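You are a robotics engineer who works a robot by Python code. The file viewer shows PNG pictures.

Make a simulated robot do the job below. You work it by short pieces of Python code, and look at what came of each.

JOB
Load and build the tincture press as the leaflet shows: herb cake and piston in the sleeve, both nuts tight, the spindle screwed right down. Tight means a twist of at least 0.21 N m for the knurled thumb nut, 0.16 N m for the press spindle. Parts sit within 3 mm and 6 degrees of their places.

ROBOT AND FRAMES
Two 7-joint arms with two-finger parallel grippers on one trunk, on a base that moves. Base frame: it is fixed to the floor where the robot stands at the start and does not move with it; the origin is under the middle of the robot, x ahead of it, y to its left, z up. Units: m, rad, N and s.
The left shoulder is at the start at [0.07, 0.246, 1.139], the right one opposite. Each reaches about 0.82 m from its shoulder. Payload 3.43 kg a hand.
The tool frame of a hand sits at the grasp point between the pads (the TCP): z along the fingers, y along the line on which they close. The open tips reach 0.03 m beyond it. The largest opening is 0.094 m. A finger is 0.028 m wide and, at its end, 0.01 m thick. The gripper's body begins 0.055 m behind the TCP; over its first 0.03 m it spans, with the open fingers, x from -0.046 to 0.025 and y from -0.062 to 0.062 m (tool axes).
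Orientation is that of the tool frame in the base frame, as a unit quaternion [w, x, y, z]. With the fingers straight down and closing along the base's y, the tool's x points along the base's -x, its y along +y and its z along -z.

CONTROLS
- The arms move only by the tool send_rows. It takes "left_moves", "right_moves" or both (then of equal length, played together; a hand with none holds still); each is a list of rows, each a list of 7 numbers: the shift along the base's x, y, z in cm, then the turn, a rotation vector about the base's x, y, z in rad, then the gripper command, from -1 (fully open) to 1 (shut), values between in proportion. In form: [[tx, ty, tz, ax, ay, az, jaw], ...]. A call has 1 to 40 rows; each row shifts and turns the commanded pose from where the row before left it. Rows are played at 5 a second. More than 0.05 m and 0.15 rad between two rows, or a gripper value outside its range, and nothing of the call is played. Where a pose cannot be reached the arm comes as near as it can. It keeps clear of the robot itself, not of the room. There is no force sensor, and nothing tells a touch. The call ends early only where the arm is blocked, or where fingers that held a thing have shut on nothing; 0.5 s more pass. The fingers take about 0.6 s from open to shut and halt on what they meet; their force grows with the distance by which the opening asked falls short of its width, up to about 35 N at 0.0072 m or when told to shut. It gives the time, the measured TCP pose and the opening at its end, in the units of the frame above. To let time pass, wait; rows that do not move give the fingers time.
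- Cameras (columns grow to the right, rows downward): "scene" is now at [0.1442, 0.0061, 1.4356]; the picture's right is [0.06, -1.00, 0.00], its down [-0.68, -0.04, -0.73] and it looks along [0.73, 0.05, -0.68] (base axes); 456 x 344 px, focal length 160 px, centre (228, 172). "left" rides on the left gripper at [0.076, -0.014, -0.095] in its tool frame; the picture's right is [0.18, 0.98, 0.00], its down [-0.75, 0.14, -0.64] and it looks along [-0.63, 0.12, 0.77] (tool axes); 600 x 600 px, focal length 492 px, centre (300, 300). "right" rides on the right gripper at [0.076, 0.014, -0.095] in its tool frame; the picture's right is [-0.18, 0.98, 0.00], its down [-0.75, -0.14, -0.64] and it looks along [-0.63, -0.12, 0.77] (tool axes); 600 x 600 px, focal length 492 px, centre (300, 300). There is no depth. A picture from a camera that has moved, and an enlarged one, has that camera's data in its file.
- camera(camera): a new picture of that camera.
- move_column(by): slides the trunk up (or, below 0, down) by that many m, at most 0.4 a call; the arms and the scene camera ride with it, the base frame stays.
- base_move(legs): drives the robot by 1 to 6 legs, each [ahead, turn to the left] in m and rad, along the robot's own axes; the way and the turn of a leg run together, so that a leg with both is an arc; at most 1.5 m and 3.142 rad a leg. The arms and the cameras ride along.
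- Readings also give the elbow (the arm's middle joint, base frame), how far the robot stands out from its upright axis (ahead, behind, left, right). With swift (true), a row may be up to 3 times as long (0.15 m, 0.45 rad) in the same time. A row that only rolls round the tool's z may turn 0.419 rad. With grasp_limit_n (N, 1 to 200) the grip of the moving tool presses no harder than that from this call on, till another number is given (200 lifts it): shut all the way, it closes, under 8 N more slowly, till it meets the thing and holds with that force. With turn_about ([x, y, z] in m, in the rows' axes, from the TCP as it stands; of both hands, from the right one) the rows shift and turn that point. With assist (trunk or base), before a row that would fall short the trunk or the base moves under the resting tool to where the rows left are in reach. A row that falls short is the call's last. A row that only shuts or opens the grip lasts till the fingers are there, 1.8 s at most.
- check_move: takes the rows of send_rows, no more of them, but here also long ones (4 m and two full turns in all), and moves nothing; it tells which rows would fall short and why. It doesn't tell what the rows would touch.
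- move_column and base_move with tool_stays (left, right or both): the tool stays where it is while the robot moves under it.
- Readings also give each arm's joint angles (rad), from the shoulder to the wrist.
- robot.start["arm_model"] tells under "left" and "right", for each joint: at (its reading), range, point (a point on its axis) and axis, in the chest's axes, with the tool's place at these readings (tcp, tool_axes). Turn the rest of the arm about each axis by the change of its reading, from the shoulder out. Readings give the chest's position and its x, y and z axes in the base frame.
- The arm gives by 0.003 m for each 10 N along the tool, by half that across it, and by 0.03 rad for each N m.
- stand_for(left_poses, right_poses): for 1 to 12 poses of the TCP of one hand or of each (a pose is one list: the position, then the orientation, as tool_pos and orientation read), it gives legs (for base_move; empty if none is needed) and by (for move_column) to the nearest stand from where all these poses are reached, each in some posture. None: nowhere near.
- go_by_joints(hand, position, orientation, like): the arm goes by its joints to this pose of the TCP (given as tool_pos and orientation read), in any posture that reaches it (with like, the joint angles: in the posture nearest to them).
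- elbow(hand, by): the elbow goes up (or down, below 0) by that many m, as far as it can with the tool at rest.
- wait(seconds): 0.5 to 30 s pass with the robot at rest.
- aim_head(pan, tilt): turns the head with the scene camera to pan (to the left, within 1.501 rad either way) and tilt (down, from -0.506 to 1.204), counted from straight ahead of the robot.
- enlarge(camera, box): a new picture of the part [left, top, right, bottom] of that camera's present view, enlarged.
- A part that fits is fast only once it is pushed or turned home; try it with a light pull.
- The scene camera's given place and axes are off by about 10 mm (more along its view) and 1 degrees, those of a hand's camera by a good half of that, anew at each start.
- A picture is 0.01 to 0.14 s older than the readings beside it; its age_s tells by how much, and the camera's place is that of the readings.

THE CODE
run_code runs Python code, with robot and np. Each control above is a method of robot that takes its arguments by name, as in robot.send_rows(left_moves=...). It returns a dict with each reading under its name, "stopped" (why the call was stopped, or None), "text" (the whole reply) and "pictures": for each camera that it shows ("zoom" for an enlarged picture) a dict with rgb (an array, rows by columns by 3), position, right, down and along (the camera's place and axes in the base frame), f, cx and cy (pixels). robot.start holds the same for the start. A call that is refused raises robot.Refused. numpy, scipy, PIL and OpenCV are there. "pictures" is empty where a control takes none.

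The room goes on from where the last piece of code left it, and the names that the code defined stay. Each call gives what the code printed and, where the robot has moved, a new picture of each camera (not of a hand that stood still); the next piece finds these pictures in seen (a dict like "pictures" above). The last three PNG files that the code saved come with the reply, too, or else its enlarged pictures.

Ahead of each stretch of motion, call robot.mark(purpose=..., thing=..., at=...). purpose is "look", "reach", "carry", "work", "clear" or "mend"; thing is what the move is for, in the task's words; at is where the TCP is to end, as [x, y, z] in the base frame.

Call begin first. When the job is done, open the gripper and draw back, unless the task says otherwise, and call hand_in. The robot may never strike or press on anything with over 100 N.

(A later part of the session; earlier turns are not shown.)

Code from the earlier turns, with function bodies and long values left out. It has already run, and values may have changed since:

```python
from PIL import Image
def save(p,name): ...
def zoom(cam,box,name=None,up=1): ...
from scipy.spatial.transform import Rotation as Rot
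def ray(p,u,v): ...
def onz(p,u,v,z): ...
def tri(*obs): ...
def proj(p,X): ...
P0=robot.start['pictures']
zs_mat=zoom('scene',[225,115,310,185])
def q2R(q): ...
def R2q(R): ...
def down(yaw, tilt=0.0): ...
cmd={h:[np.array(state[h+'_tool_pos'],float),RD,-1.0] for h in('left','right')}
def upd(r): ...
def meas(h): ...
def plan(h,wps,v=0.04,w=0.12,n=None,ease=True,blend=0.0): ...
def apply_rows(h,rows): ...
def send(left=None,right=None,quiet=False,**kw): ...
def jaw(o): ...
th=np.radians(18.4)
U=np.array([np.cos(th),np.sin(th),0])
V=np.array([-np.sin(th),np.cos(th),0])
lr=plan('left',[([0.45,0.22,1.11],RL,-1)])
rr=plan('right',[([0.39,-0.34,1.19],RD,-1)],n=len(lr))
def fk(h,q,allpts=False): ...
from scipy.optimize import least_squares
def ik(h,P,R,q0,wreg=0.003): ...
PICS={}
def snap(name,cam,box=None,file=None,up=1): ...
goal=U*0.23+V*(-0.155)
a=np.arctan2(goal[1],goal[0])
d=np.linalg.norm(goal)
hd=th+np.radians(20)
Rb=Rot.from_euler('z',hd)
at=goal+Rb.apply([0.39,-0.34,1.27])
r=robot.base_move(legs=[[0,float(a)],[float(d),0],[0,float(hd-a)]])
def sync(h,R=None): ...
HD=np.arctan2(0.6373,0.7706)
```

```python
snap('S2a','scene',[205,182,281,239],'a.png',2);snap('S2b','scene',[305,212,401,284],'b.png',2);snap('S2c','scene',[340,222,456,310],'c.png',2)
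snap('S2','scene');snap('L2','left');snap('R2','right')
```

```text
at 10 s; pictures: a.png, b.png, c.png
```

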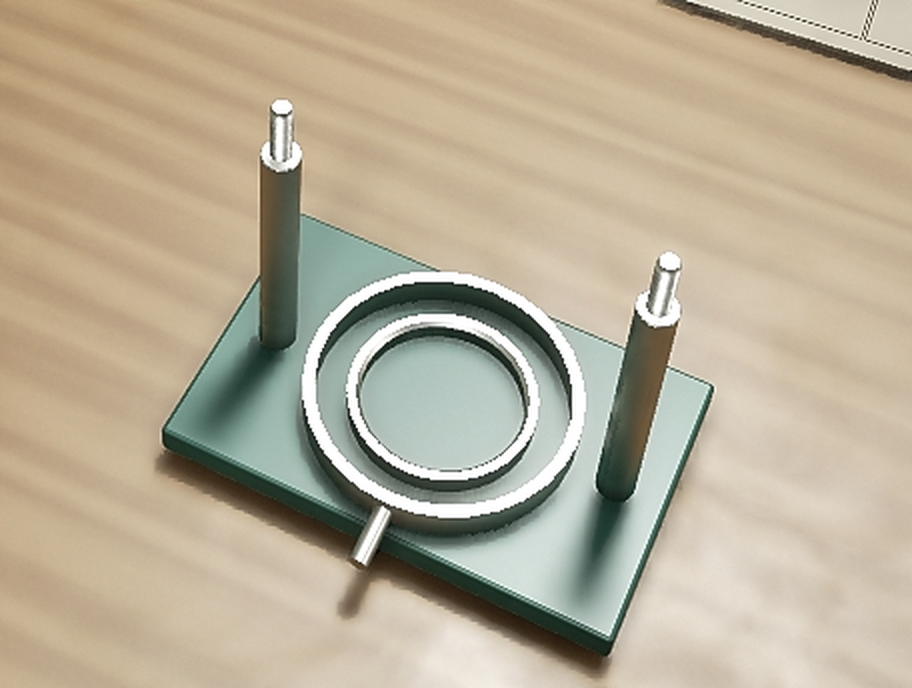

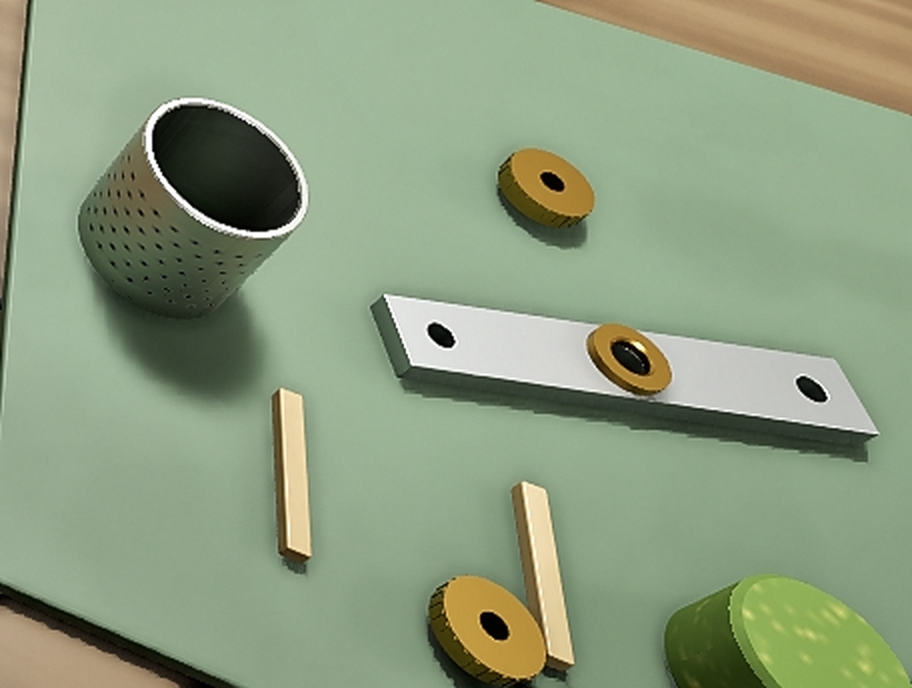

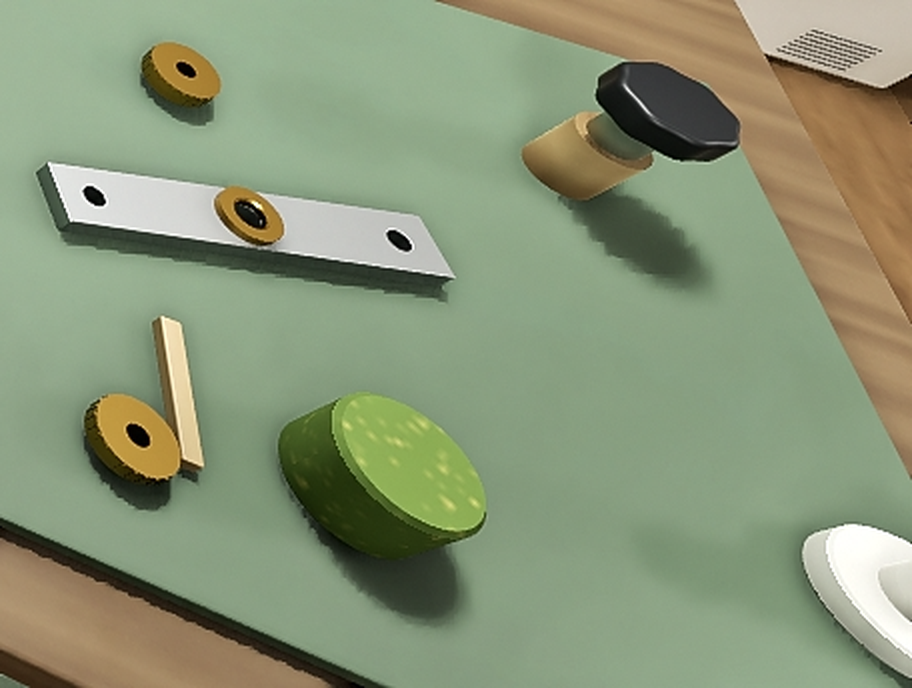

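```python
snap('L2a','left',[200,45,450,295],'a.png',2);snap('R2a','right',[30,0,230,200],'b.png',2);snap('R2b','right',[255,35,375,155],'c.png',1)
```

```text
at 10 s; pictures: a.png, b.png, c.png
```

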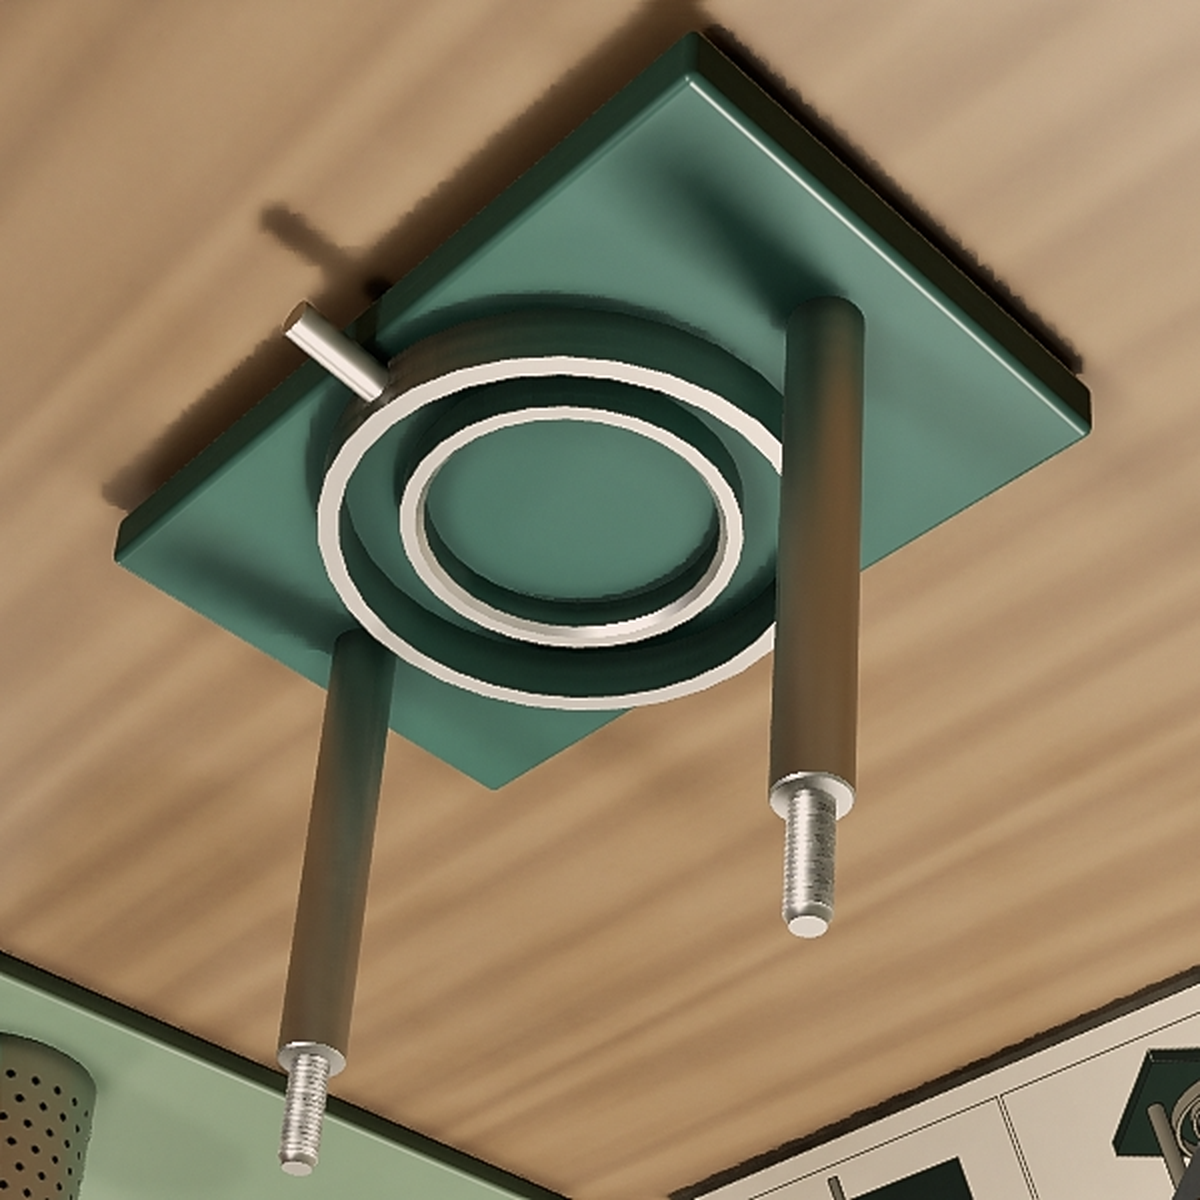

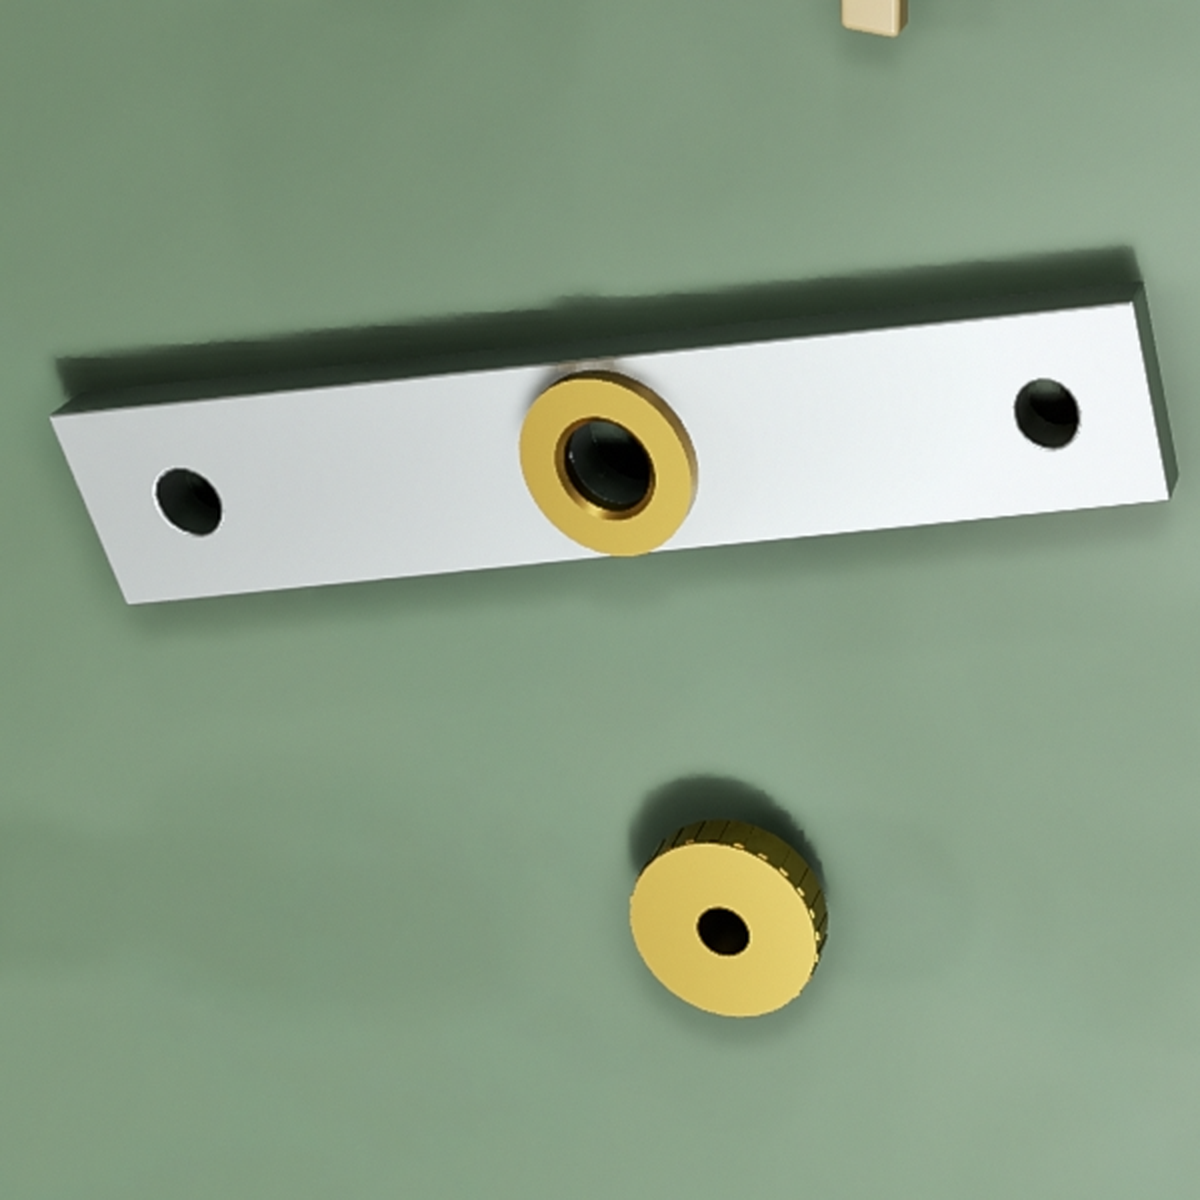

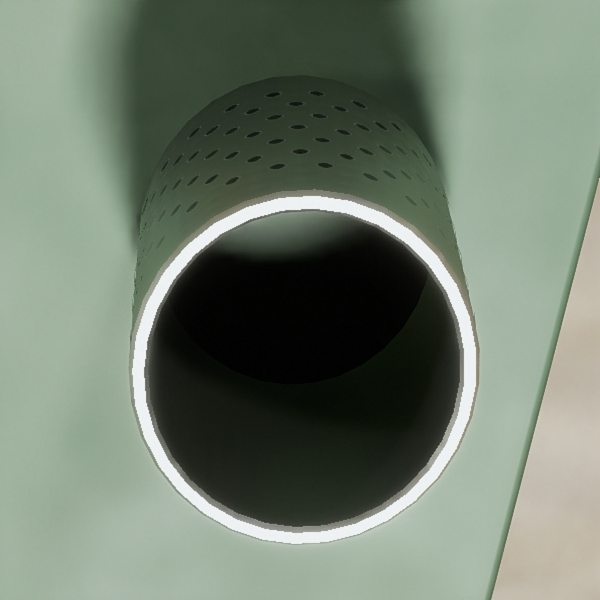

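```python
def show(name,file,up=2,crop=None):
    im=Image.fromarray(np.asarray(PICS[name]['rgb']).astype(np.uint8))
    if crop: im=im.crop(crop)
    im.resize((int(im.width*up),int(im.height*up)),Image.LANCZOS).save(file)
show('L0','a.png');show('S1c','b.png')
snap('L2b','left',[70,225,240,395],'c.png',2)
for n in('L0','L2','L2a','R2','R2a','S2','S1c'):
    p=PICS[n];print(n,{k:p[k] for k in('position','right','down','along','f','cx','cy')})
```

```text
L0 {'position': array([0.4232, 0.1617, 1.2408]), 'right': array([-0.1832,  0.9831, -0.0006]), 'down': array([0.7538, 0.1409, 0.6418]), 'along': array([ 0.631 ,  0.1171, -0.7669]), 'f': 1228.8, 'cx': 225.0, 'cy': 237.5}
L2 {'position': array([0.3884, 0.4453, 1.2423]), 'right': array([ 0.5404,  0.8379, -0.0773]), 'down': array([ 0.3996, -0.1746,  0.9   ]), 'along': array([ 0.7405, -0.5172, -0.4291]), 'f': 491.5, 'cx': 300.0, 'cy': 300.0}
L2a {'position': array([0.3884, 0.4453, 1.2423]), 'right': array([ 0.5404,  0.8379, -0.0773]), 'down': array([ 0.3996, -0.1746,  0.9   ]), 'along': array([ 0.7405, -0.5172, -0.4291]), 'f': 1179.6, 'cx': 240.0, 'cy': 612.0}
R2 {'position': array([ 0.7237, -0.1227,  1.365 ]), 'right': array([-0.4845,  0.8748,  0.0014]), 'down': array([0.6715, 0.3709, 0.6415]), 'along': array([ 0.5606,  0.3117, -0.7671]), 'f': 491.5, 'cx': 300.0, 'cy': 300.0}
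R2a {'position': array([ 0.7237, -0.1227,  1.365 ]), 'right': array([-0.4845,  0.8748,  0.0014]), 'down': array([0.6715, 0.3709, 0.6415]), 'along': array([ 0.5606,  0.3117, -0.7671]), 'f': 1474.5, 'cx': 810.0, 'cy': 900.0}
S2 {'position': array([0.3789, 0.0218, 1.5151]), 'right': array([ 0.6856, -0.728 , -0.0003]), 'down': array([-0.4937, -0.4646, -0.7351]), 'along': array([ 0.535 ,  0.5042, -0.6779]), 'f': 160.5, 'cx': 228.0, 'cy': 172.0}
S1c {'position': array([0.1441, 0.0061, 1.436 ]), 'right': array([ 0.0644, -0.9979,  0.    ]), 'down': array([-0.6766, -0.0437, -0.7351]), 'along': array([ 0.7335,  0.0473, -0.678 ]), 'f': 1041.9, 'cx': 474.6, 'cy': 220.7}
at 10 s; pictures: a.png, b.png, c.png
```

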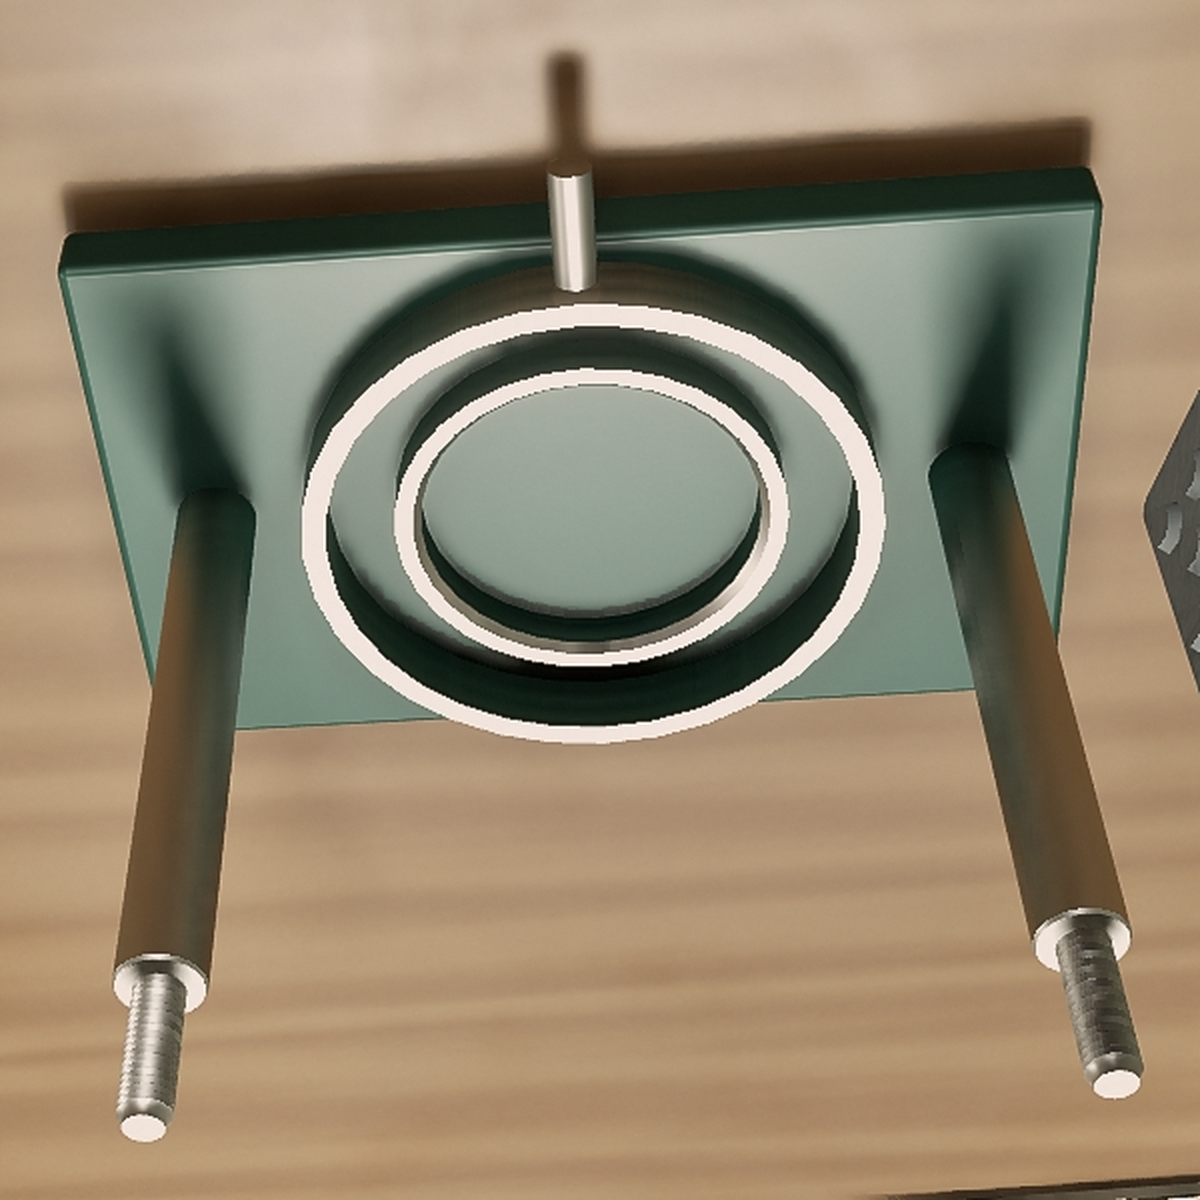

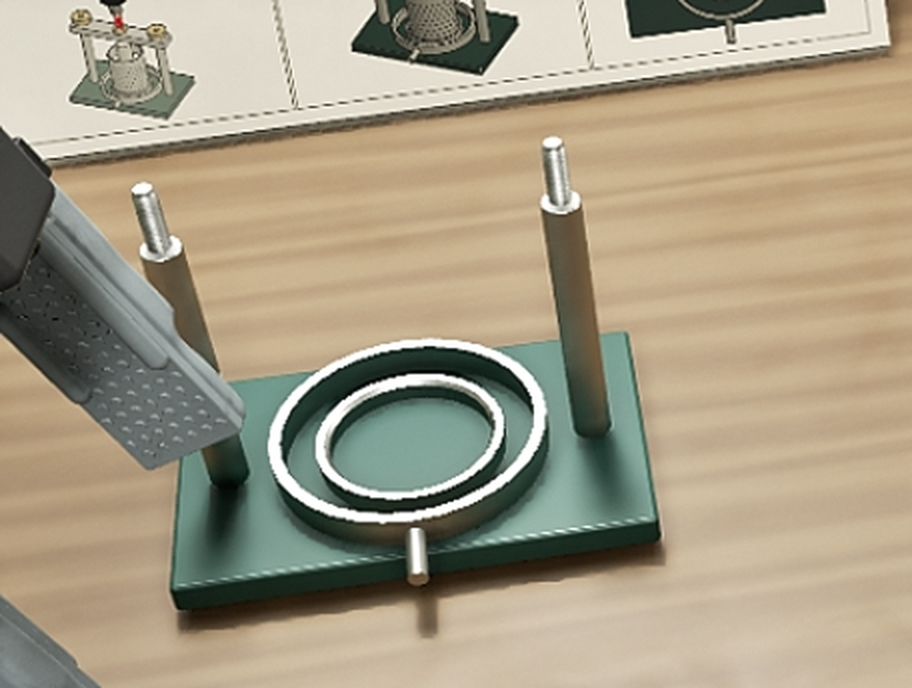

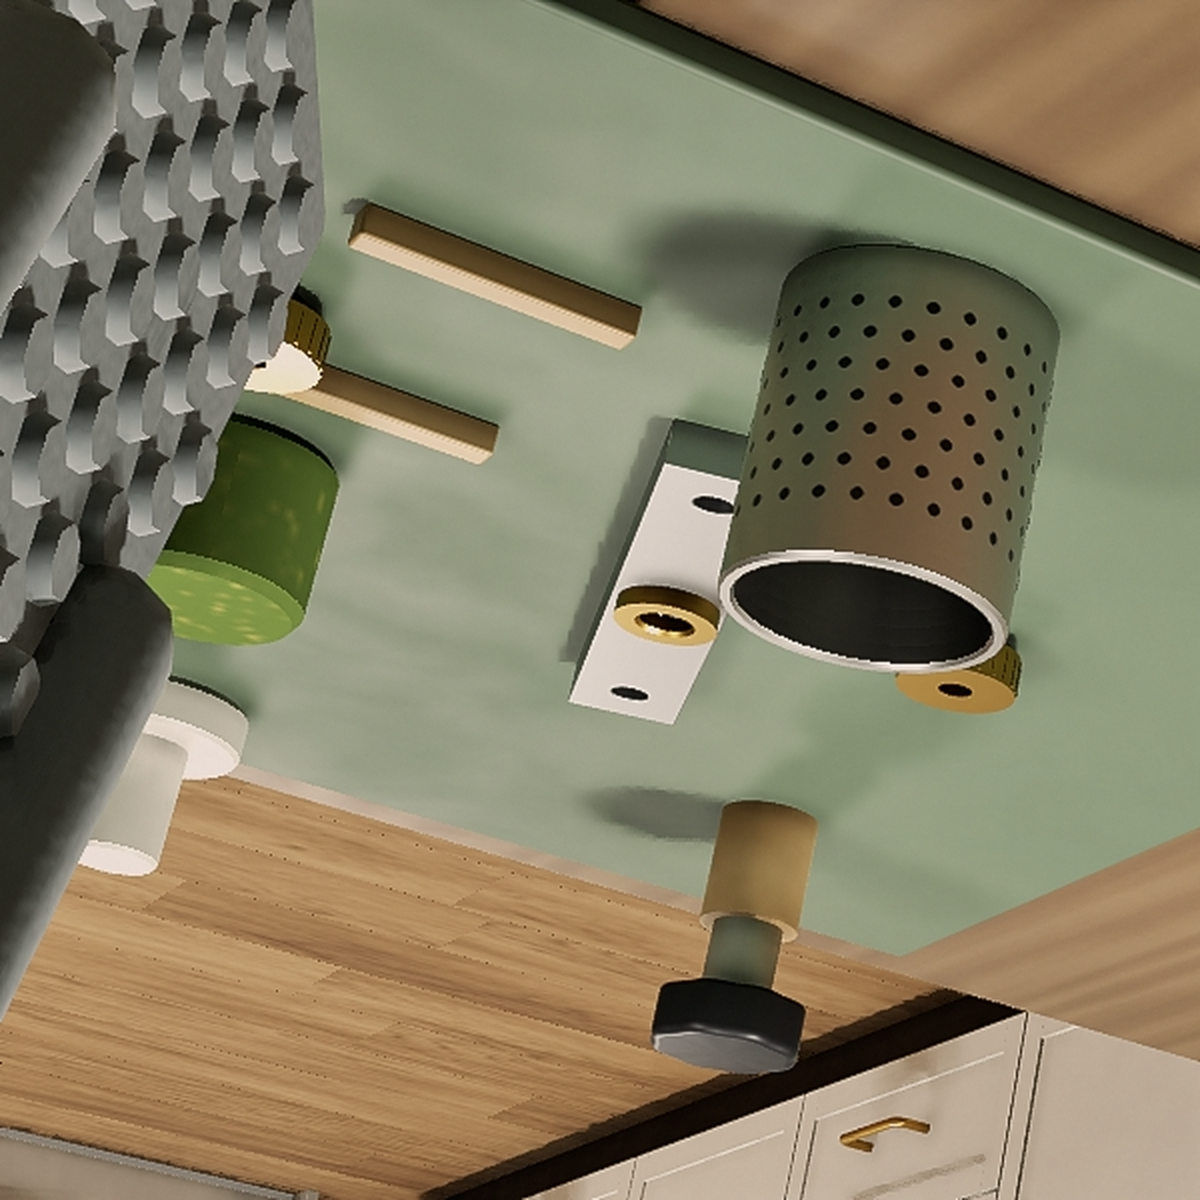

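```python
import re,cv2
from scipy import ndimage as ndi
PICS['R0']=dict(P0['right']);PICS['L0f']=dict(P0['left']);PICS['S0m']=dict(zs_mat)
def station(n): return re.match(r'[SLR]\d+',n).group(0)
def gray(n): return np.asarray(PICS[n]['rgb']).astype(float).mean(2)
def blob(n,u,v,rad,dark=True):
    g=gray(n);u0,v0=int(u),int(v);a=max(0,v0-rad);b=max(0,u0-rad);w=g[a:v0+rad+1,b:u0+rad+1]
    if not dark:w=-w
    c=np.median(w[v0-a-1:v0-a+2,u0-b-1:u0-b+2]);bg=np.median(np.concatenate([w[0],w[-1],w[:,0],w[:,-1]]))
    m=w<(c+bg)/2;lab,_=ndi.label(m);m=ndi.binary_fill_holes(lab==lab[v0-a,u0-b]);yy,xx=np.nonzero(m)
    return xx.mean()+b+.5,yy.mean()+a+.5
OBS=[]
def ob(n,pt,u,v,up=2,s=0.8,br=0):
    u/=up;v/=up
    if br:
        u2,v2=blob(n,u,v,br)
        if np.hypot(u2-u,v2-v)>2: print('blob moved',n,pt,u2-u,v2-v)
        else:u,v=u2,v2;s=min(s,0.5)
    OBS.append((n,pt,u,v,s))
ob('L0','studL',1117,1083.5);ob('L0','studR',143.5,1128);ob('L2a','studL',808,927);ob('L2a','studR',296,1167.5)
ob('S1c','studL',141.5,188);ob('S1c','studR',553,142.5);ob('S2a','studL',281.5,106);ob('S2a','studR',669.5,261)
ob('L0','FL',1098,206,s=2);ob('L2a','FL',688,78,s=2);ob('S1c','FL',173,589,s=1.5);ob('S2a','FL',165,434,s=1.5)
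ob('L0','FR',63,274,s=2);ob('L2a','FR',117,558,s=2);ob('S1c','FR',657,518,s=1.5);ob('S2a','FR',612,641,s=1.5)
for n,pts in {'R2a':dict(hL=(1047,414,24),hR=(188,501,24),nutA=(723,931,20)),'L2b':dict(hL=(715,505,0),hR=(629.5,693,12),nutA=(955,690,11)),
 'S2b':dict(hL=(440,335,10),hR=(812,389,11),nutA=(552,181,9),nutB=(494,626,11))}.items():
    for k,(u,v,b) in pts.items(): ob(n,k,u,v,br=b)
for k,(u,v,b) in dict(hL=(247,188,8),hR=(360,144,7),nutA=(254,121,6),nutB=(310,262,8)).items(): ob('S1d',k,u,v,up=1,br=b)
ob('R0','nutB',359,368.5,up=1,br=6)
ob('R2a','bFL',1133,302);ob('R2a','bBL',1168,499);ob('R2a','bFR',50,417);ob('R2a','bBR',128,604)
ob('L2b','bFL',663,462);ob('L2b','bFR',569,702);ob('L2b','bBR',673,724)
ob('S2b','bFL',411,364);ob('S2b','bBL',383,294);ob('S2b','bFR',879,434);ob('S2b','bBR',834,359)
ob('R2','matBL',325,264,up=1,s=1);ob('L2','matBL',328,302.5,up=1,s=1);ob('L0f','matBL',139,467,up=1,s=1);ob('S1d','matBL',11,101,up=1,s=1.5)
CAL={c:np.zeros(6) for c in'SLR'};ST={};PT={};CIR={};COBS=[]
def cam(n,cal=None,st=None):
    p=PICS[n];cal=CAL if cal is None else cal;st=ST if st is None else st
    M=np.array([p['right'],p['down'],p['along']]).T;c=cal[n[0]];s=st.get(station(n),np.zeros(6))
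    pos=np.array(p['position'])+M@c[:3]+s[:3];M=Rot.from_rotvec(s[3:]).as_matrix()@M@Rot.from_rotvec(c[3:]).as_matrix()
    return dict(position=pos,right=M[:,0],down=M[:,1],along=M[:,2],f=p['f'],cx=p['cx'],cy=p['cy'])
def onzs(p,uv,z):
    uv=np.atleast_2d(uv);d=p['along'][None]+np.outer((uv[:,0]-p['cx'])/p['f'],p['right'])+np.outer((uv[:,1]-p['cy'])/p['f'],p['down'])
    return p['position']+d*((z-p['position'][2])/d[:,2])[:,None]
def circ_res(p,uv,c):
    X=onzs(p,uv,c[2]);d=X-c[:3];e=d/np.linalg.norm(d,axis=1)[:,None];Y=c[:3]+e*c[3]
    t=np.stack([-e[:,1],e[:,0],0*e[:,0]],1);a=proj(p,Y);b=proj(p,Y+t*1e-4)-a;b/=np.linalg.norm(b,axis=1)[:,None]
    return (uv-a)[:,0]*b[:,1]-(uv-a)[:,1]*b[:,0]
EXTRA=[]
def BA(verbose=True):
    names=sorted({o[1] for o in OBS});sts=sorted({station(o[0]) for o in OBS}|{station(o[0]) for o in COBS});cn=sorted({o[1] for o in COBS})
    for k in names:
        if k not in PT: PT[k]=tri(*[(cam(o[0]),o[2],o[3]) for o in OBS if o[1]==k])[0]
    x0=np.concatenate([CAL[c] for c in'SLR']+[ST.get(s,np.zeros(6)) for s in sts]+[PT[k] for k in names]+[CIR[k] for k in cn])
    def un(x):
        cal={c:x[6*i:6*i+6] for i,c in enumerate('SLR')};o=18;st={s:x[o+6*i:o+6*i+6] for i,s in enumerate(sts)};o+=6*len(sts)
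        pt={k:x[o+3*i:o+3*i+3] for i,k in enumerate(names)};o+=3*len(names);ci={k:x[o+4*i:o+4*i+4] for i,k in enumerate(cn)};return cal,st,pt,ci
    pn={o[0] for o in OBS}|{o[0] for o in COBS}
    def f(x):
        cal,st,pt,ci=un(x);cs={n:cam(n,cal,st) for n in pn};r=[]
        for n,k,u,v,s in OBS:r.append((proj(cs[n],pt[k])-[u,v])/s)
        for n,k,uv,s in COBS:r.append(circ_res(cs[n],uv,ci[k])/s*np.sqrt(6/max(6,len(uv))))
        for c in'SLR':r.append(cal[c]/(np.array([.007,.007,.012,.012,.012,.012]) if c=='S' else np.array([.004,.004,.005,.007,.007,.007])))
        for s in sts:r.append(st[s]/np.array([.0004]*3+[.0007]*3))
        for e in EXTRA:r.append(np.atleast_1d(e(pt,ci,cal)))
        return np.concatenate(r)
    s=least_squares(f,x0,loss='soft_l1',f_scale=2,x_scale=1e-3);cal,st,pt,ci=un(s.x);CAL.update(cal);ST.update(st);PT.update(pt);CIR.update(ci)
    sd=un(np.sqrt(np.diag(np.linalg.pinv(s.jac.T@s.jac))))
    print('cost',round(s.cost,1),'n',len(s.fun))
    for c in'SLR':print(c,(CAL[c]*1000).round(1),'+-',(sd[0][c]*1000).round(1))
    if verbose:
        for k in names:print(k,PT[k],(sd[2][k]*1000).round(1))
        for k in cn:print(k,CIR[k],(sd[3][k]*1000).round(1))
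    for n,k,u,v,sg in OBS:
        e=proj(cam(n),PT[k])-[u,v]
        if np.abs(e).max()>2.5*sg:print('  big',n,k,e.round(1))
    for n,k,uv,sg in COBS:
        e=circ_res(cam(n),uv,CIR[k])
        if np.sqrt((e**2).mean())>1.5*sg:print('  bigc',n,k,np.sqrt((e**2).mean()).round(2))
BA()
```

```text
cost 12.1 n 146
S [-4.9  5.3  6.3  1.5  3.6 -3.7] +- [2.6 2.6 2.3 2.4 4.1 2.9]
L [ 2.7 -2.  10.   3.5  4.1 -8.3] +- [1.6 2.4 2.  3.7 3.7 3.5]
R [-1.   0.7 -8.9 -6.9  6.7 -1.2] +- [2.7 3.2 3.  4.8 4.7 4. ]
FL [0.621  0.307  0.9029] [1.2 1.5 2.8]
FR [0.6676 0.1466 0.9011] [1.4 1.6 3.2]
bBL [ 0.8722 -0.1159  0.9055] [2.4 2.6 4.2]
bBR [ 0.9642 -0.2493  0.9058] [3.1 3.3 4.5]
bFL [ 0.8493 -0.1313  0.9062] [2.3 2.6 3.9]
bFR [ 0.9419 -0.2648  0.906 ] [3.1 3.4 4.6]
hL [ 0.8696 -0.1364  0.9063] [2.3 2.6 3.9]
hR [ 0.9443 -0.2443  0.9058] [3.  3.3 4.4]
matBL [1.0087 0.0732 0.8941] [2.9 2.6 4.1]
nutA [ 0.969  -0.1524  0.9094] [2.7 2.9 4.2]
nutB [ 0.7731 -0.1757  0.9078] [2.6 2.5 4.1]
studL [0.678  0.3046 1.0308] [1.  1.6 2.6]
studR [0.7143 0.178  1.0301] [1.1 1.6 2.8]
at 10 s; pictures: none, as the robot has not moved
```

```python
def circle(c,a0=0,a1=360,n=72):
    a=np.radians(np.linspace(a0,a1,n));return np.array(c[:3])+c[3]*np.stack([np.cos(a),np.sin(a),0*a],1)
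def edges(n,c,sign,rng=5,a0=0,a1=360,N=60,ch=None,minG=4,p=None):
    """sign +1: brighter outward. angles are counted from the direction toward the camera"""
    p=cam(n) if p is None else p;g=gray(n) if ch is None else np.asarray(PICS[n]['rgb']).astype(float)@np.array(ch)
    g=ndi.gaussian_filter(g,0.8);b=np.degrees(np.arctan2(p['position'][1]-c[1],p['position'][0]-c[0]))
    X=circle(c,b+a0,b+a1,N);A=proj(p,X);T=proj(p,circle(c,b+a0+.1,b+a1+.1,N))-A;O=proj(p,circle([*c[:3],c[3]*1.01],b+a0,b+a1,N))-A;out=[]
    for a,t,o in zip(A,T,O):
        nn=np.array([t[1],-t[0]]);nn/=np.linalg.norm(nn);nn*=np.sign(nn@o);s=np.arange(-rng,rng+.01,.1);q=a+s[:,None]*nn
        if q.min()<1 or q[:,0].max()>g.shape[1]-1 or q[:,1].max()>g.shape[0]-1: continue
        v=ndi.map_coordinates(g,[q[:,1]-.5,q[:,0]-.5],order=1);d=ndi.gaussian_filter1d(v,5,order=1,mode='nearest')*10;d=np.abs(d) if sign==0 else d*sign;i=d.argmax()
        if d[i]>minG and 2<i<len(s)-3:out.append(q[i])
    return np.array(out)
def fitc(obs,c0,fix=()):
    c0=np.array(c0,float);fr=[i for i in range(4) if i not in fix]
    def f(x):
        c=c0.copy();c[fr]=x;return np.concatenate([circ_res(cam(n) if isinstance(n,str) else n,np.array(uv,float),c) for n,uv in obs])
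    s=least_squares(f,c0[fr],loss='soft_l1',f_scale=0.7,x_scale=1e-3);c=c0.copy();c[fr]=s.x;return c,round(float(np.median(np.abs(s.fun))),2)
def overlay(n,cs,file,up=2,pts=(),p=None,lines=()):
    im=cv2.resize(np.asarray(PICS[n]['rgb']).astype(np.uint8),None,fx=up,fy=up,interpolation=cv2.INTER_CUBIC);p=cam(n) if p is None else p
    for c in cs: cv2.polylines(im,[(16*(proj(p,circle(c))*up-.5)).astype(np.int32)],False,(255,0,0),1,cv2.LINE_AA,4)
    for l in lines: cv2.polylines(im,[(16*(proj(p,np.array(l))*up-.5)).astype(np.int32)],False,(0,90,255),1,cv2.LINE_AA,4)
    for x in pts: cv2.drawMarker(im,tuple(int(a) for a in proj(p,x)*up),(255,0,255),cv2.MARKER_CROSS,10)
    Image.fromarray(im).save(file)
H=lambda *a:np.array(a,float)/2
slo,e=fitc([('R2b',np.array([(130,375),(479,360),(308,190),(302,545)])),('L2b',H((719,595),(1009,633),(830,549),(900,673))),('S2b',H((144,135),(308,195),(190,97),(262,238)))],[0.83,-0.04,0.96,0.028]);print('sleeve out',slo,e)
sli,e=fitc([('R2b',np.array([(150,375),(459,360),(308,211),(302,526)])),('L2b',H((733,596),(992,633),(830,558),(900,663)))],[0.83,-0.04,0.96,0.025]);print('sleeve in',sli,e)
slb,e=fitc([('R2b',np.array([(300,77),(215,104),(385,104)])),('L2b',H((880,244),(800,262),(1000,272),(1050,310))),('S2b',H((79,215),(110,283),(180,317)))],[*slo[:2],0.89,slo[3]],fix=(0,1,3));print('sleeve bottom',slb,e)
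ro,e=fitc([('L0',H((302,530),(886,510),(600,304),(590,743))),('L2a',H((318,520),(560,356),(585,711))),('S2a',H((301,385),(587,405),(440,270),(445,519)))],[0.696,0.241,0.91,0.045]);print('outer ring',ro,e)
ri,e=fitc([('L0',H((394,525),(790,510),(600,368),(590,667))),('L2a',H((400,520),(743,535),(560,406),(580,648))),('S2a',H((346,390),(540,402),(440,313),(445,481)))],[0.696,0.241,0.91,0.032]);print('inner ring',ri,e)
for k,c,ns in(('ringO',ro,('L0','L2a','S2a','S1c')),('ringI',ri,('L0','L2a','S2a','S1c'))):
    CIR[k]=c
    for n in ns:
        uv=edges(n,c,-1,3,minG=15);COBS.append((n,k,uv,0.7))
CIR['slI']=sli
for n in('R2b','L2b','S2b','S1d'):COBS.append((n,'slI',edges(n,sli,1,4,minG=15),1.2))
EXTRA[:]=[lambda pt,ci,cal:[(pt['studL'][2]-pt['studR'][2])/1e-4,(pt['FL'][2]-pt['FR'][2])/5e-4,(pt['nutA'][2]-pt['nutB'][2])/2e-4,
  *((ci['ringO'][:2]-(pt['studL']+pt['studR'])[:2]/2)/1e-4),*((ci['ringI'][:2]-ci['ringO'][:2])/1e-4),
  (np.linalg.norm(pt['studL']-pt['studR'])-np.linalg.norm(pt['hL']-pt['hR']))/1e-4]]
BA()
```

```text
sleeve out [ 0.8361 -0.0434  0.964   0.0287] 0.38
sleeve in [ 0.836  -0.0435  0.9638  0.0254] 0.48
sleeve bottom [ 0.8361 -0.0434  0.8956  0.0287] 0.41
outer ring [0.696  0.2419 0.9147 0.0499] 0.62
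inner ring [0.6958 0.2417 0.9109 0.0341] 0.31
cost 20.9 n 862
S [-8.   5.5  5.2  2.4  8.8 -5.1] +- [1.6 2.3 2.1 1.6 2.6 2.2]
L [ 2.8 -2.4  9.1  1.2  1.7 -9.8] +- [1.1 2.  1.7 1.9 2.5 2.3]
R [ -1.    1.1 -12.1  -7.5   4.4  -1.2] +- [2.4 2.9 2.1 3.5 3.8 3.1]
FL [0.6211 0.3061 0.9029] [1.  1.2 2.5]
FR [0.6669 0.1457 0.9028] [1.2 1.4 2.5]
bBL [ 0.8719 -0.1176  0.9072] [1.9 2.1 3.1]
bBR [ 0.9637 -0.2514  0.9082] [2.3 2.6 2.8]
bFL [ 0.8488 -0.1331  0.9081] [1.8 2.1 2.7]
bFR [ 0.9413 -0.267   0.9084] [2.2 2.6 2.8]
hL [ 0.8691 -0.1382  0.9084] [1.8 2.2 2.7]
hR [ 0.9437 -0.2465  0.9082] [2.2 2.5 2.7]
matBL [1.009  0.0716 0.8956] [2.5 2.2 2.9]
nutA [ 0.9687 -0.1545  0.9115] [2.1 2.4 2.7]
nutB [ 0.7708 -0.1766  0.9115] [1.8 2.1 2.7]
studL [0.6777 0.304  1.0313] [0.9 1.3 2.3]
studR [0.7135 0.1775 1.0313] [1.  1.4 2.3]
ringI [0.6956 0.2408 0.9116 0.034 ] [0.9 1.3 2.4 0.1]
ringO [0.6956 0.2408 0.9156 0.0498] [0.9 1.3 2.4 0.2]
slI [ 0.8354 -0.0451  0.9659  0.0257] [1.6 1.9 2.6 0.1]
at 10 s; pictures: none, as the robot has not moved
```

```python
snap('R2f1','right',[80,220,200,340]);snap('R2f2','right',[420,165,540,285]);snap('L2f1','left',[30,155,150,275]);snap('L2f2','left',[420,220,540,340])
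def cat(names,file,g=1.0):
    a=np.concatenate([np.asarray(PICS[n]['rgb']) for n in names],1).astype(float)
    Image.fromarray((255*(a/255)**g).astype(np.uint8)).save(file)
cat(['R2f1','R2f2'],'a.png');cat(['L2f1','L2f2'],'b.png',0.7)
for n,h,sy in(('R2f1','R',-1),('R2f2','R',1),('L2f1','L',-1),('L2f2','L',1)):
    p,R=PICS[n][h]
    print(n,[proj(cam(n,st={}),p+R.apply([sx*0.014,sy*0.047,0.03])).round(0) for sx in(1,-1)])
for n,h in(('R2','R'),('L2','L'),('L0','L')):
    p,R=PICS[n][h];q=PICS[n];print(n,R.inv().apply(q['position']-p),R.inv().apply(q['along']),R.inv().apply(q['right']))
```

```text
R2f1 [array([323., -31.]), array([478., 317.])]
R2f2 [array([167., -17.]), array([159., 383.])]
L2f1 [array([432.,  29.]), array([453., 490.])]
L2f2 [array([271.,  28.]), array([ 80., 417.])]
R2 [ 0.0755  0.0138 -0.0938] [-0.6306 -0.1174  0.7671] [-0.1847  0.9828 -0.0014]
L2 [ 0.0765 -0.0154 -0.0934] [-0.63    0.1185  0.7675] [0.185  0.9828 0.0001]
L0 [ 0.0753 -0.0139 -0.0949] [-0.6325  0.1171  0.7656] [0.1832 0.9831 0.001 ]
at 10 s; pictures: a.png, b.png
```

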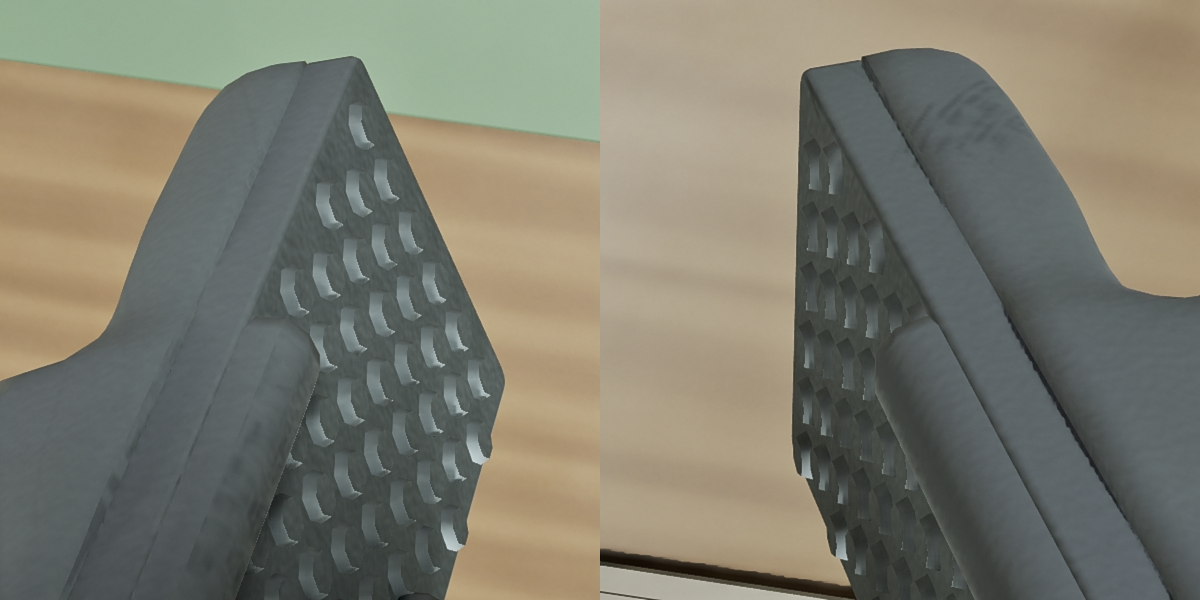

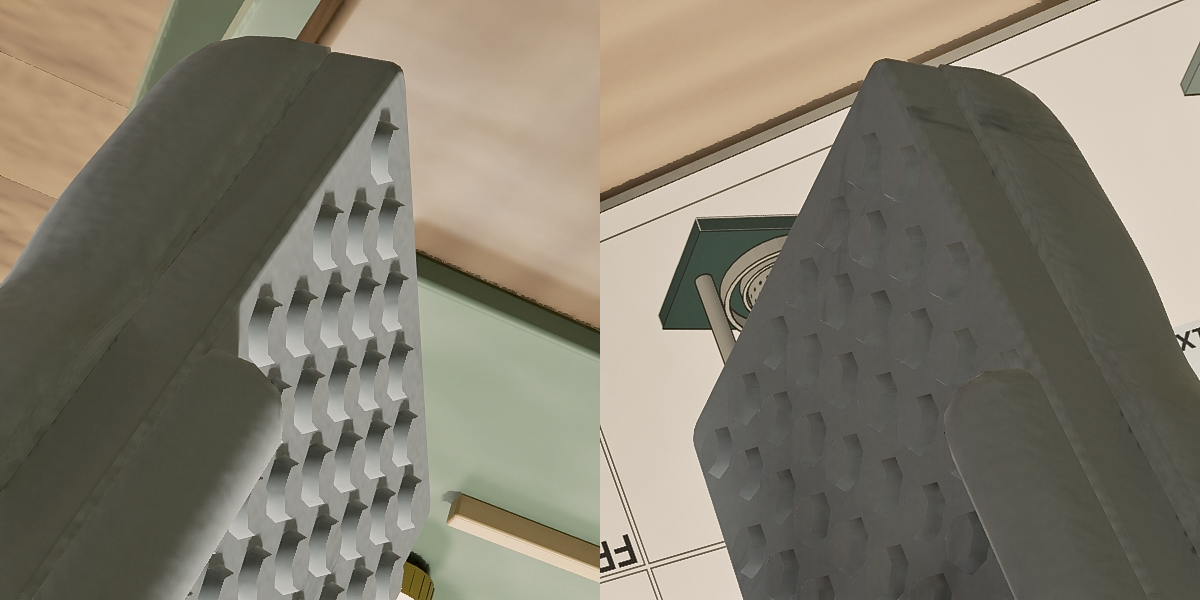

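```python
def toolcam(n,cal=None):
    cal=CAL if cal is None else cal;p=PICS[n];sg=1 if n[0]=='R' else -1
    pos=np.array([0.0758,sg*0.0142,-0.0945]);al=np.array([-0.631,-sg*0.1178,0.767]);al/=np.linalg.norm(al)
    ri=np.cross(al,[0,0,1.]);ri/=np.linalg.norm(ri);dn=np.cross(al,ri);M=np.array([ri,dn,al]).T;c=cal[n[0]]
    pos=pos+M@c[:3];M=M@Rot.from_rotvec(c[3:]).as_matrix()
    return dict(position=pos,right=M[:,0],down=M[:,1],along=M[:,2],f=p['f'],cx=p['cx'],cy=p['cy'])
print(toolcam('R2'))
FO=[('R2f1',1,-1,356,56),('R2f1',-1,-1,505,378),('R2f2',1,1,203,70),('R2f2',-1,1,193,452),('L2f1',1,-1,402,63),('L2f1',-1,-1,430,515),('L2f2',1,1,278,58),('L2f2',-1,1,93,435)]
def ff(x):
    cal={'L':x[:6],'R':x[6:12]};g=x[12:]
    r=[(proj(toolcam(n,cal),[sx*g[0],sy*g[1],g[2]])-[u,v])/3 for n,sx,sy,u,v in FO]
    return np.concatenate(r+[(x[:6]-CAL['L'])/0.002,(x[6:12]-CAL['R'])/0.003,(g-[0.0125,0.0475,0.03])/[0.002,0.001,0.002]])
s=least_squares(ff,np.concatenate([CAL['L'],CAL['R'],[0.0125,0.0475,0.03]]),x_scale=1e-3)
print((s.x*1000).round(1),s.fun.round(1))
```

```text
{'position': array([ 0.0827,  0.0144, -0.1045]), 'right': array([-0.1798,  0.9837, -0.0026]), 'down': array([-0.7493, -0.1387, -0.6475]), 'along': array([-0.6373, -0.1145,  0.762 ]), 'f': 491.5, 'cx': 300.0, 'cy': 300.0}
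[  2.2  -4.3   9.5   1.2   1.2  -7.6  -3.1  -2.4 -13.6  -7.1   3.    0.5
  13.6  47.4  28. ] [ 0.4 -1.  -0.6  0.8  0.2  0.8 -0.1 -0.7  0.4 -0.1 -0.3 -0.7  0.2  0.1
 -0.5  0.7 -0.3 -1.   0.2  0.  -0.3  1.1 -0.7 -1.2 -0.5  0.1 -0.5  0.6
  0.5 -0.1 -1. ]
at 10 s; pictures: none, as the robot has not moved
```

```python
def BA(verbose=True):
    names=sorted({o[1] for o in OBS});sts=sorted({station(o[0]) for o in OBS}|{station(o[0]) for o in COBS});cn=sorted(CIR)
    for k in names:
        if k not in PT: PT[k]=tri(*[(cam(o[0]),o[2],o[3]) for o in OBS if o[1]==k])[0]
    x0=np.concatenate([CAL[c] for c in'SLR']+[ST.get(s,np.zeros(6)) for s in sts]+[PT[k] for k in names]+[CIR[k] for k in cn])
    def un(x):
        cal={c:x[6*i:6*i+6] for i,c in enumerate('SLR')};o=18;st={s:x[o+6*i:o+6*i+6] for i,s in enumerate(sts)};o+=6*len(sts)
        pt={k:x[o+3*i:o+3*i+3] for i,k in enumerate(names)};o+=3*len(names);ci={k:x[o+4*i:o+4*i+4] for i,k in enumerate(cn)};return cal,st,pt,ci
    pn={o[0] for o in OBS}|{o[0] for o in COBS}
    def f(x):
        cal,st,pt,ci=un(x);cs={n:cam(n,cal,st) for n in pn};r=[]
        for n,k,u,v,s in OBS:r.append((proj(cs[n],pt[k])-[u,v])/s)
        for n,k,uv,s in COBS:r.append(circ_res(cs[n],uv,ci[k])/s*np.sqrt(6/max(6,len(uv))))
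        for c in'SLR':r.append(cal[c]/(np.array([.007,.007,.015,.012,.012,.012]) if c=='S' else np.array([.004,.004,.012,.007,.007,.007])))
        for s in sts:r.append(st[s]/np.array([.0004]*3+[.0007]*3))
        for e in EXTRA:r.append(np.atleast_1d(e(pt,ci,cal)))
        return np.concatenate(r)
    s=least_squares(f,x0,loss='soft_l1',f_scale=2,x_scale=1e-3,max_nfev=25,ftol=1e-5);cal,st,pt,ci=un(s.x);CAL.update(cal);ST.update(st);PT.update(pt);CIR.update(ci)
    sd=un(np.sqrt(np.diag(np.linalg.pinv(s.jac.T@s.jac))))
    print('cost',round(s.cost,1),'n',len(s.fun))
    for c in'SLR':print(c,(CAL[c]*1000).round(1),'+-',(sd[0][c]*1000).round(1))
    for k in names:
        if verbose is True or k in verbose:print(k,PT[k],(sd[2][k]*1000).round(1))
    for k in cn:
        if verbose is True or k in verbose:print(k,CIR[k],(sd[3][k]*1000).round(1))
    for n,k,u,v,sg in OBS:
        e=proj(cam(n),PT[k])-[u,v]
        if np.abs(e).max()>2.5*sg:print('  big',n,k,e.round(1))
    for n,k,uv,sg in COBS:
        e=circ_res(cam(n),uv,CIR[k])
        if np.sqrt((e**2).mean())>1.5*sg:print('  bigc',n,k,np.sqrt((e**2).mean()).round(2))
CIR['fg']=np.array([0.0136,0.0474,0.028,0])
EXTRA.append(lambda pt,ci,cal:np.concatenate([(proj(toolcam(n,cal),ci['fg'][:3]*[sx,sy,1])-[u,v])/4 for n,sx,sy,u,v in FO]+[(ci['fg']-[0.0138,0.0475,0.03,0])/[0.001,0.001,0.0015,0.001]]))
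BA()
ck,e=fitc([('S2c',H((343,420),(372,394),(484,510),(465,533))),('S1e',np.array([(111,238),(168,239),(139,221),(140,256)])),('L2b',H((292,622),(235,645),(190,563)))],[0.82,-0.25,0.935,0.022]);print('cake top',ck,e)
ps,e=fitc([('S1e',np.array([(297,169),(326,171),(311,161),(312,178)])),('L2b',H((157,864),(130,876),(105,841)))],[0.91,-0.41,0.945,0.011]);print('piston top',ps,e)
print('knob',tri((cam('S1e'),156,64),(cam('S2c'),672/2,107/2),(cam('L2b'),725/2,1053/2)))
```

```text
cost 21.0 n 882
S [-8.5  8.7  5.6  2.4 12.  -2.2] +- [1.3 1.4 1.7 1.5 1.9 1.4]
L [ 2.6 -5.1 10.7  1.1 -1.7 -7. ] +- [0.3 0.9 1.2 1.5 1.5 1.4]
R [ -3.1  -3.6 -12.3  -9.3   2.9   2.3] +- [0.5 0.9 1.4 2.4 3.1 1.8]
FL [0.621  0.3047 0.8995] [0.9 0.6 1.4]
FR [0.6663 0.1438 0.8994] [1.  0.7 1.4]
bBL [ 0.8705 -0.1208  0.9037] [1.3 1.1 2. ]
bBR [ 0.9618 -0.2551  0.9048] [1.4 1.5 1.6]
bFL [ 0.8473 -0.1361  0.9046] [1.1 1.1 1.4]
bFR [ 0.9393 -0.2706  0.905 ] [1.4 1.5 1.6]
hL [ 0.8676 -0.1413  0.9049] [1.1 1.1 1.4]
hR [ 0.9419 -0.2501  0.9047] [1.3 1.4 1.5]
matBL [1.0085 0.0682 0.8924] [2.1 1.3 1.9]
nutA [ 0.9673 -0.158   0.9081] [1.3 1.3 1.5]
nutB [ 0.7689 -0.1793  0.9081] [1.2 1.1 1.5]
studL [0.6777 0.3023 1.0281] [0.7 0.5 1.1]
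studR [0.713  0.1755 1.0281] [0.7 0.5 1.1]
fg [0.0136 0.0472 0.0292 0.    ] [0.2 0.4 1.4 1. ]
ringI [0.6954 0.2389 0.9083 0.034 ] [0.7 0.5 1.2 0.1]
ringO [0.6954 0.2389 0.9123 0.0499] [0.7 0.5 1.2 0.1]
slI [ 0.8342 -0.0481  0.9625  0.0258] [0.9 0.9 1.3 0.1]
cake top [ 0.8151 -0.2512  0.9323  0.0229] 0.67
piston top [ 0.9106 -0.4114  0.941   0.0126] 0.86
knob (array([ 1.0436, -0.3056,  0.9642]), array([0.0005, 0.0015, 0.002 ]))
at 10 s; pictures: none, as the robot has not moved
```

```python
Y=lambda d:down(np.radians(d))
def mark(p,t,at): robot.mark(purpose=p,thing=t,at=[float(x) for x in at])
def go(wps,h='right',v=0.04,w=0.12,blend=0.0,n=None,ease=True,**kw):
    rows=plan(h,wps,v=v,w=w,blend=blend,n=n,ease=ease)
    return send(**{h:rows},**kw)
def chk(wps,h='right',**kw):
    rows=plan(h,wps,**kw);t=robot.check_move(**{h+'_moves':rows})['text'];print(len(rows),t);return t.startswith('every row')
def look(name,camn,X,half,file=None,up=1):
    """enlarged picture round world point X; half in px of the full picture"""
    s=station(name)
    if s not in PICS: snap(s,camn)
    u,v=proj(cam(s),np.array(X));W,Hh=(456,344) if camn=='scene' else (600,600);hx=half*W/Hh
    u=np.clip(u,hx,W-hx);v=np.clip(v,half,Hh-half)
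    return snap(name,camn,[round(u-hx),round(v-half),round(u+hx),round(v+half)],file,up)
sl=CIR['slI'][:3].copy()
mark('reach','sleeve',[sl[0],sl[1],0.968])
w=[([sl[0],sl[1],1.02],Y(68),jaw(0.08))]
if chk(w): go(w)
look('R3a','right',sl,130,'a.png',1.5);look('L3a','left',sl,55,'b.png',1.5)
```

```text
8 every row is in reach
right t 12.6 pos [ 0.834  -0.0489  1.0163] err mm [-0.2 -0.8 -3.7] rot err [ 0.0005  0.0028 -0.0003] open 0.0801 q [2.101, 1.279, 0.948, 1.991, -0.967, -1.691, 0.675]
at 13 s; pictures: scene, right, a.png, b.png
```

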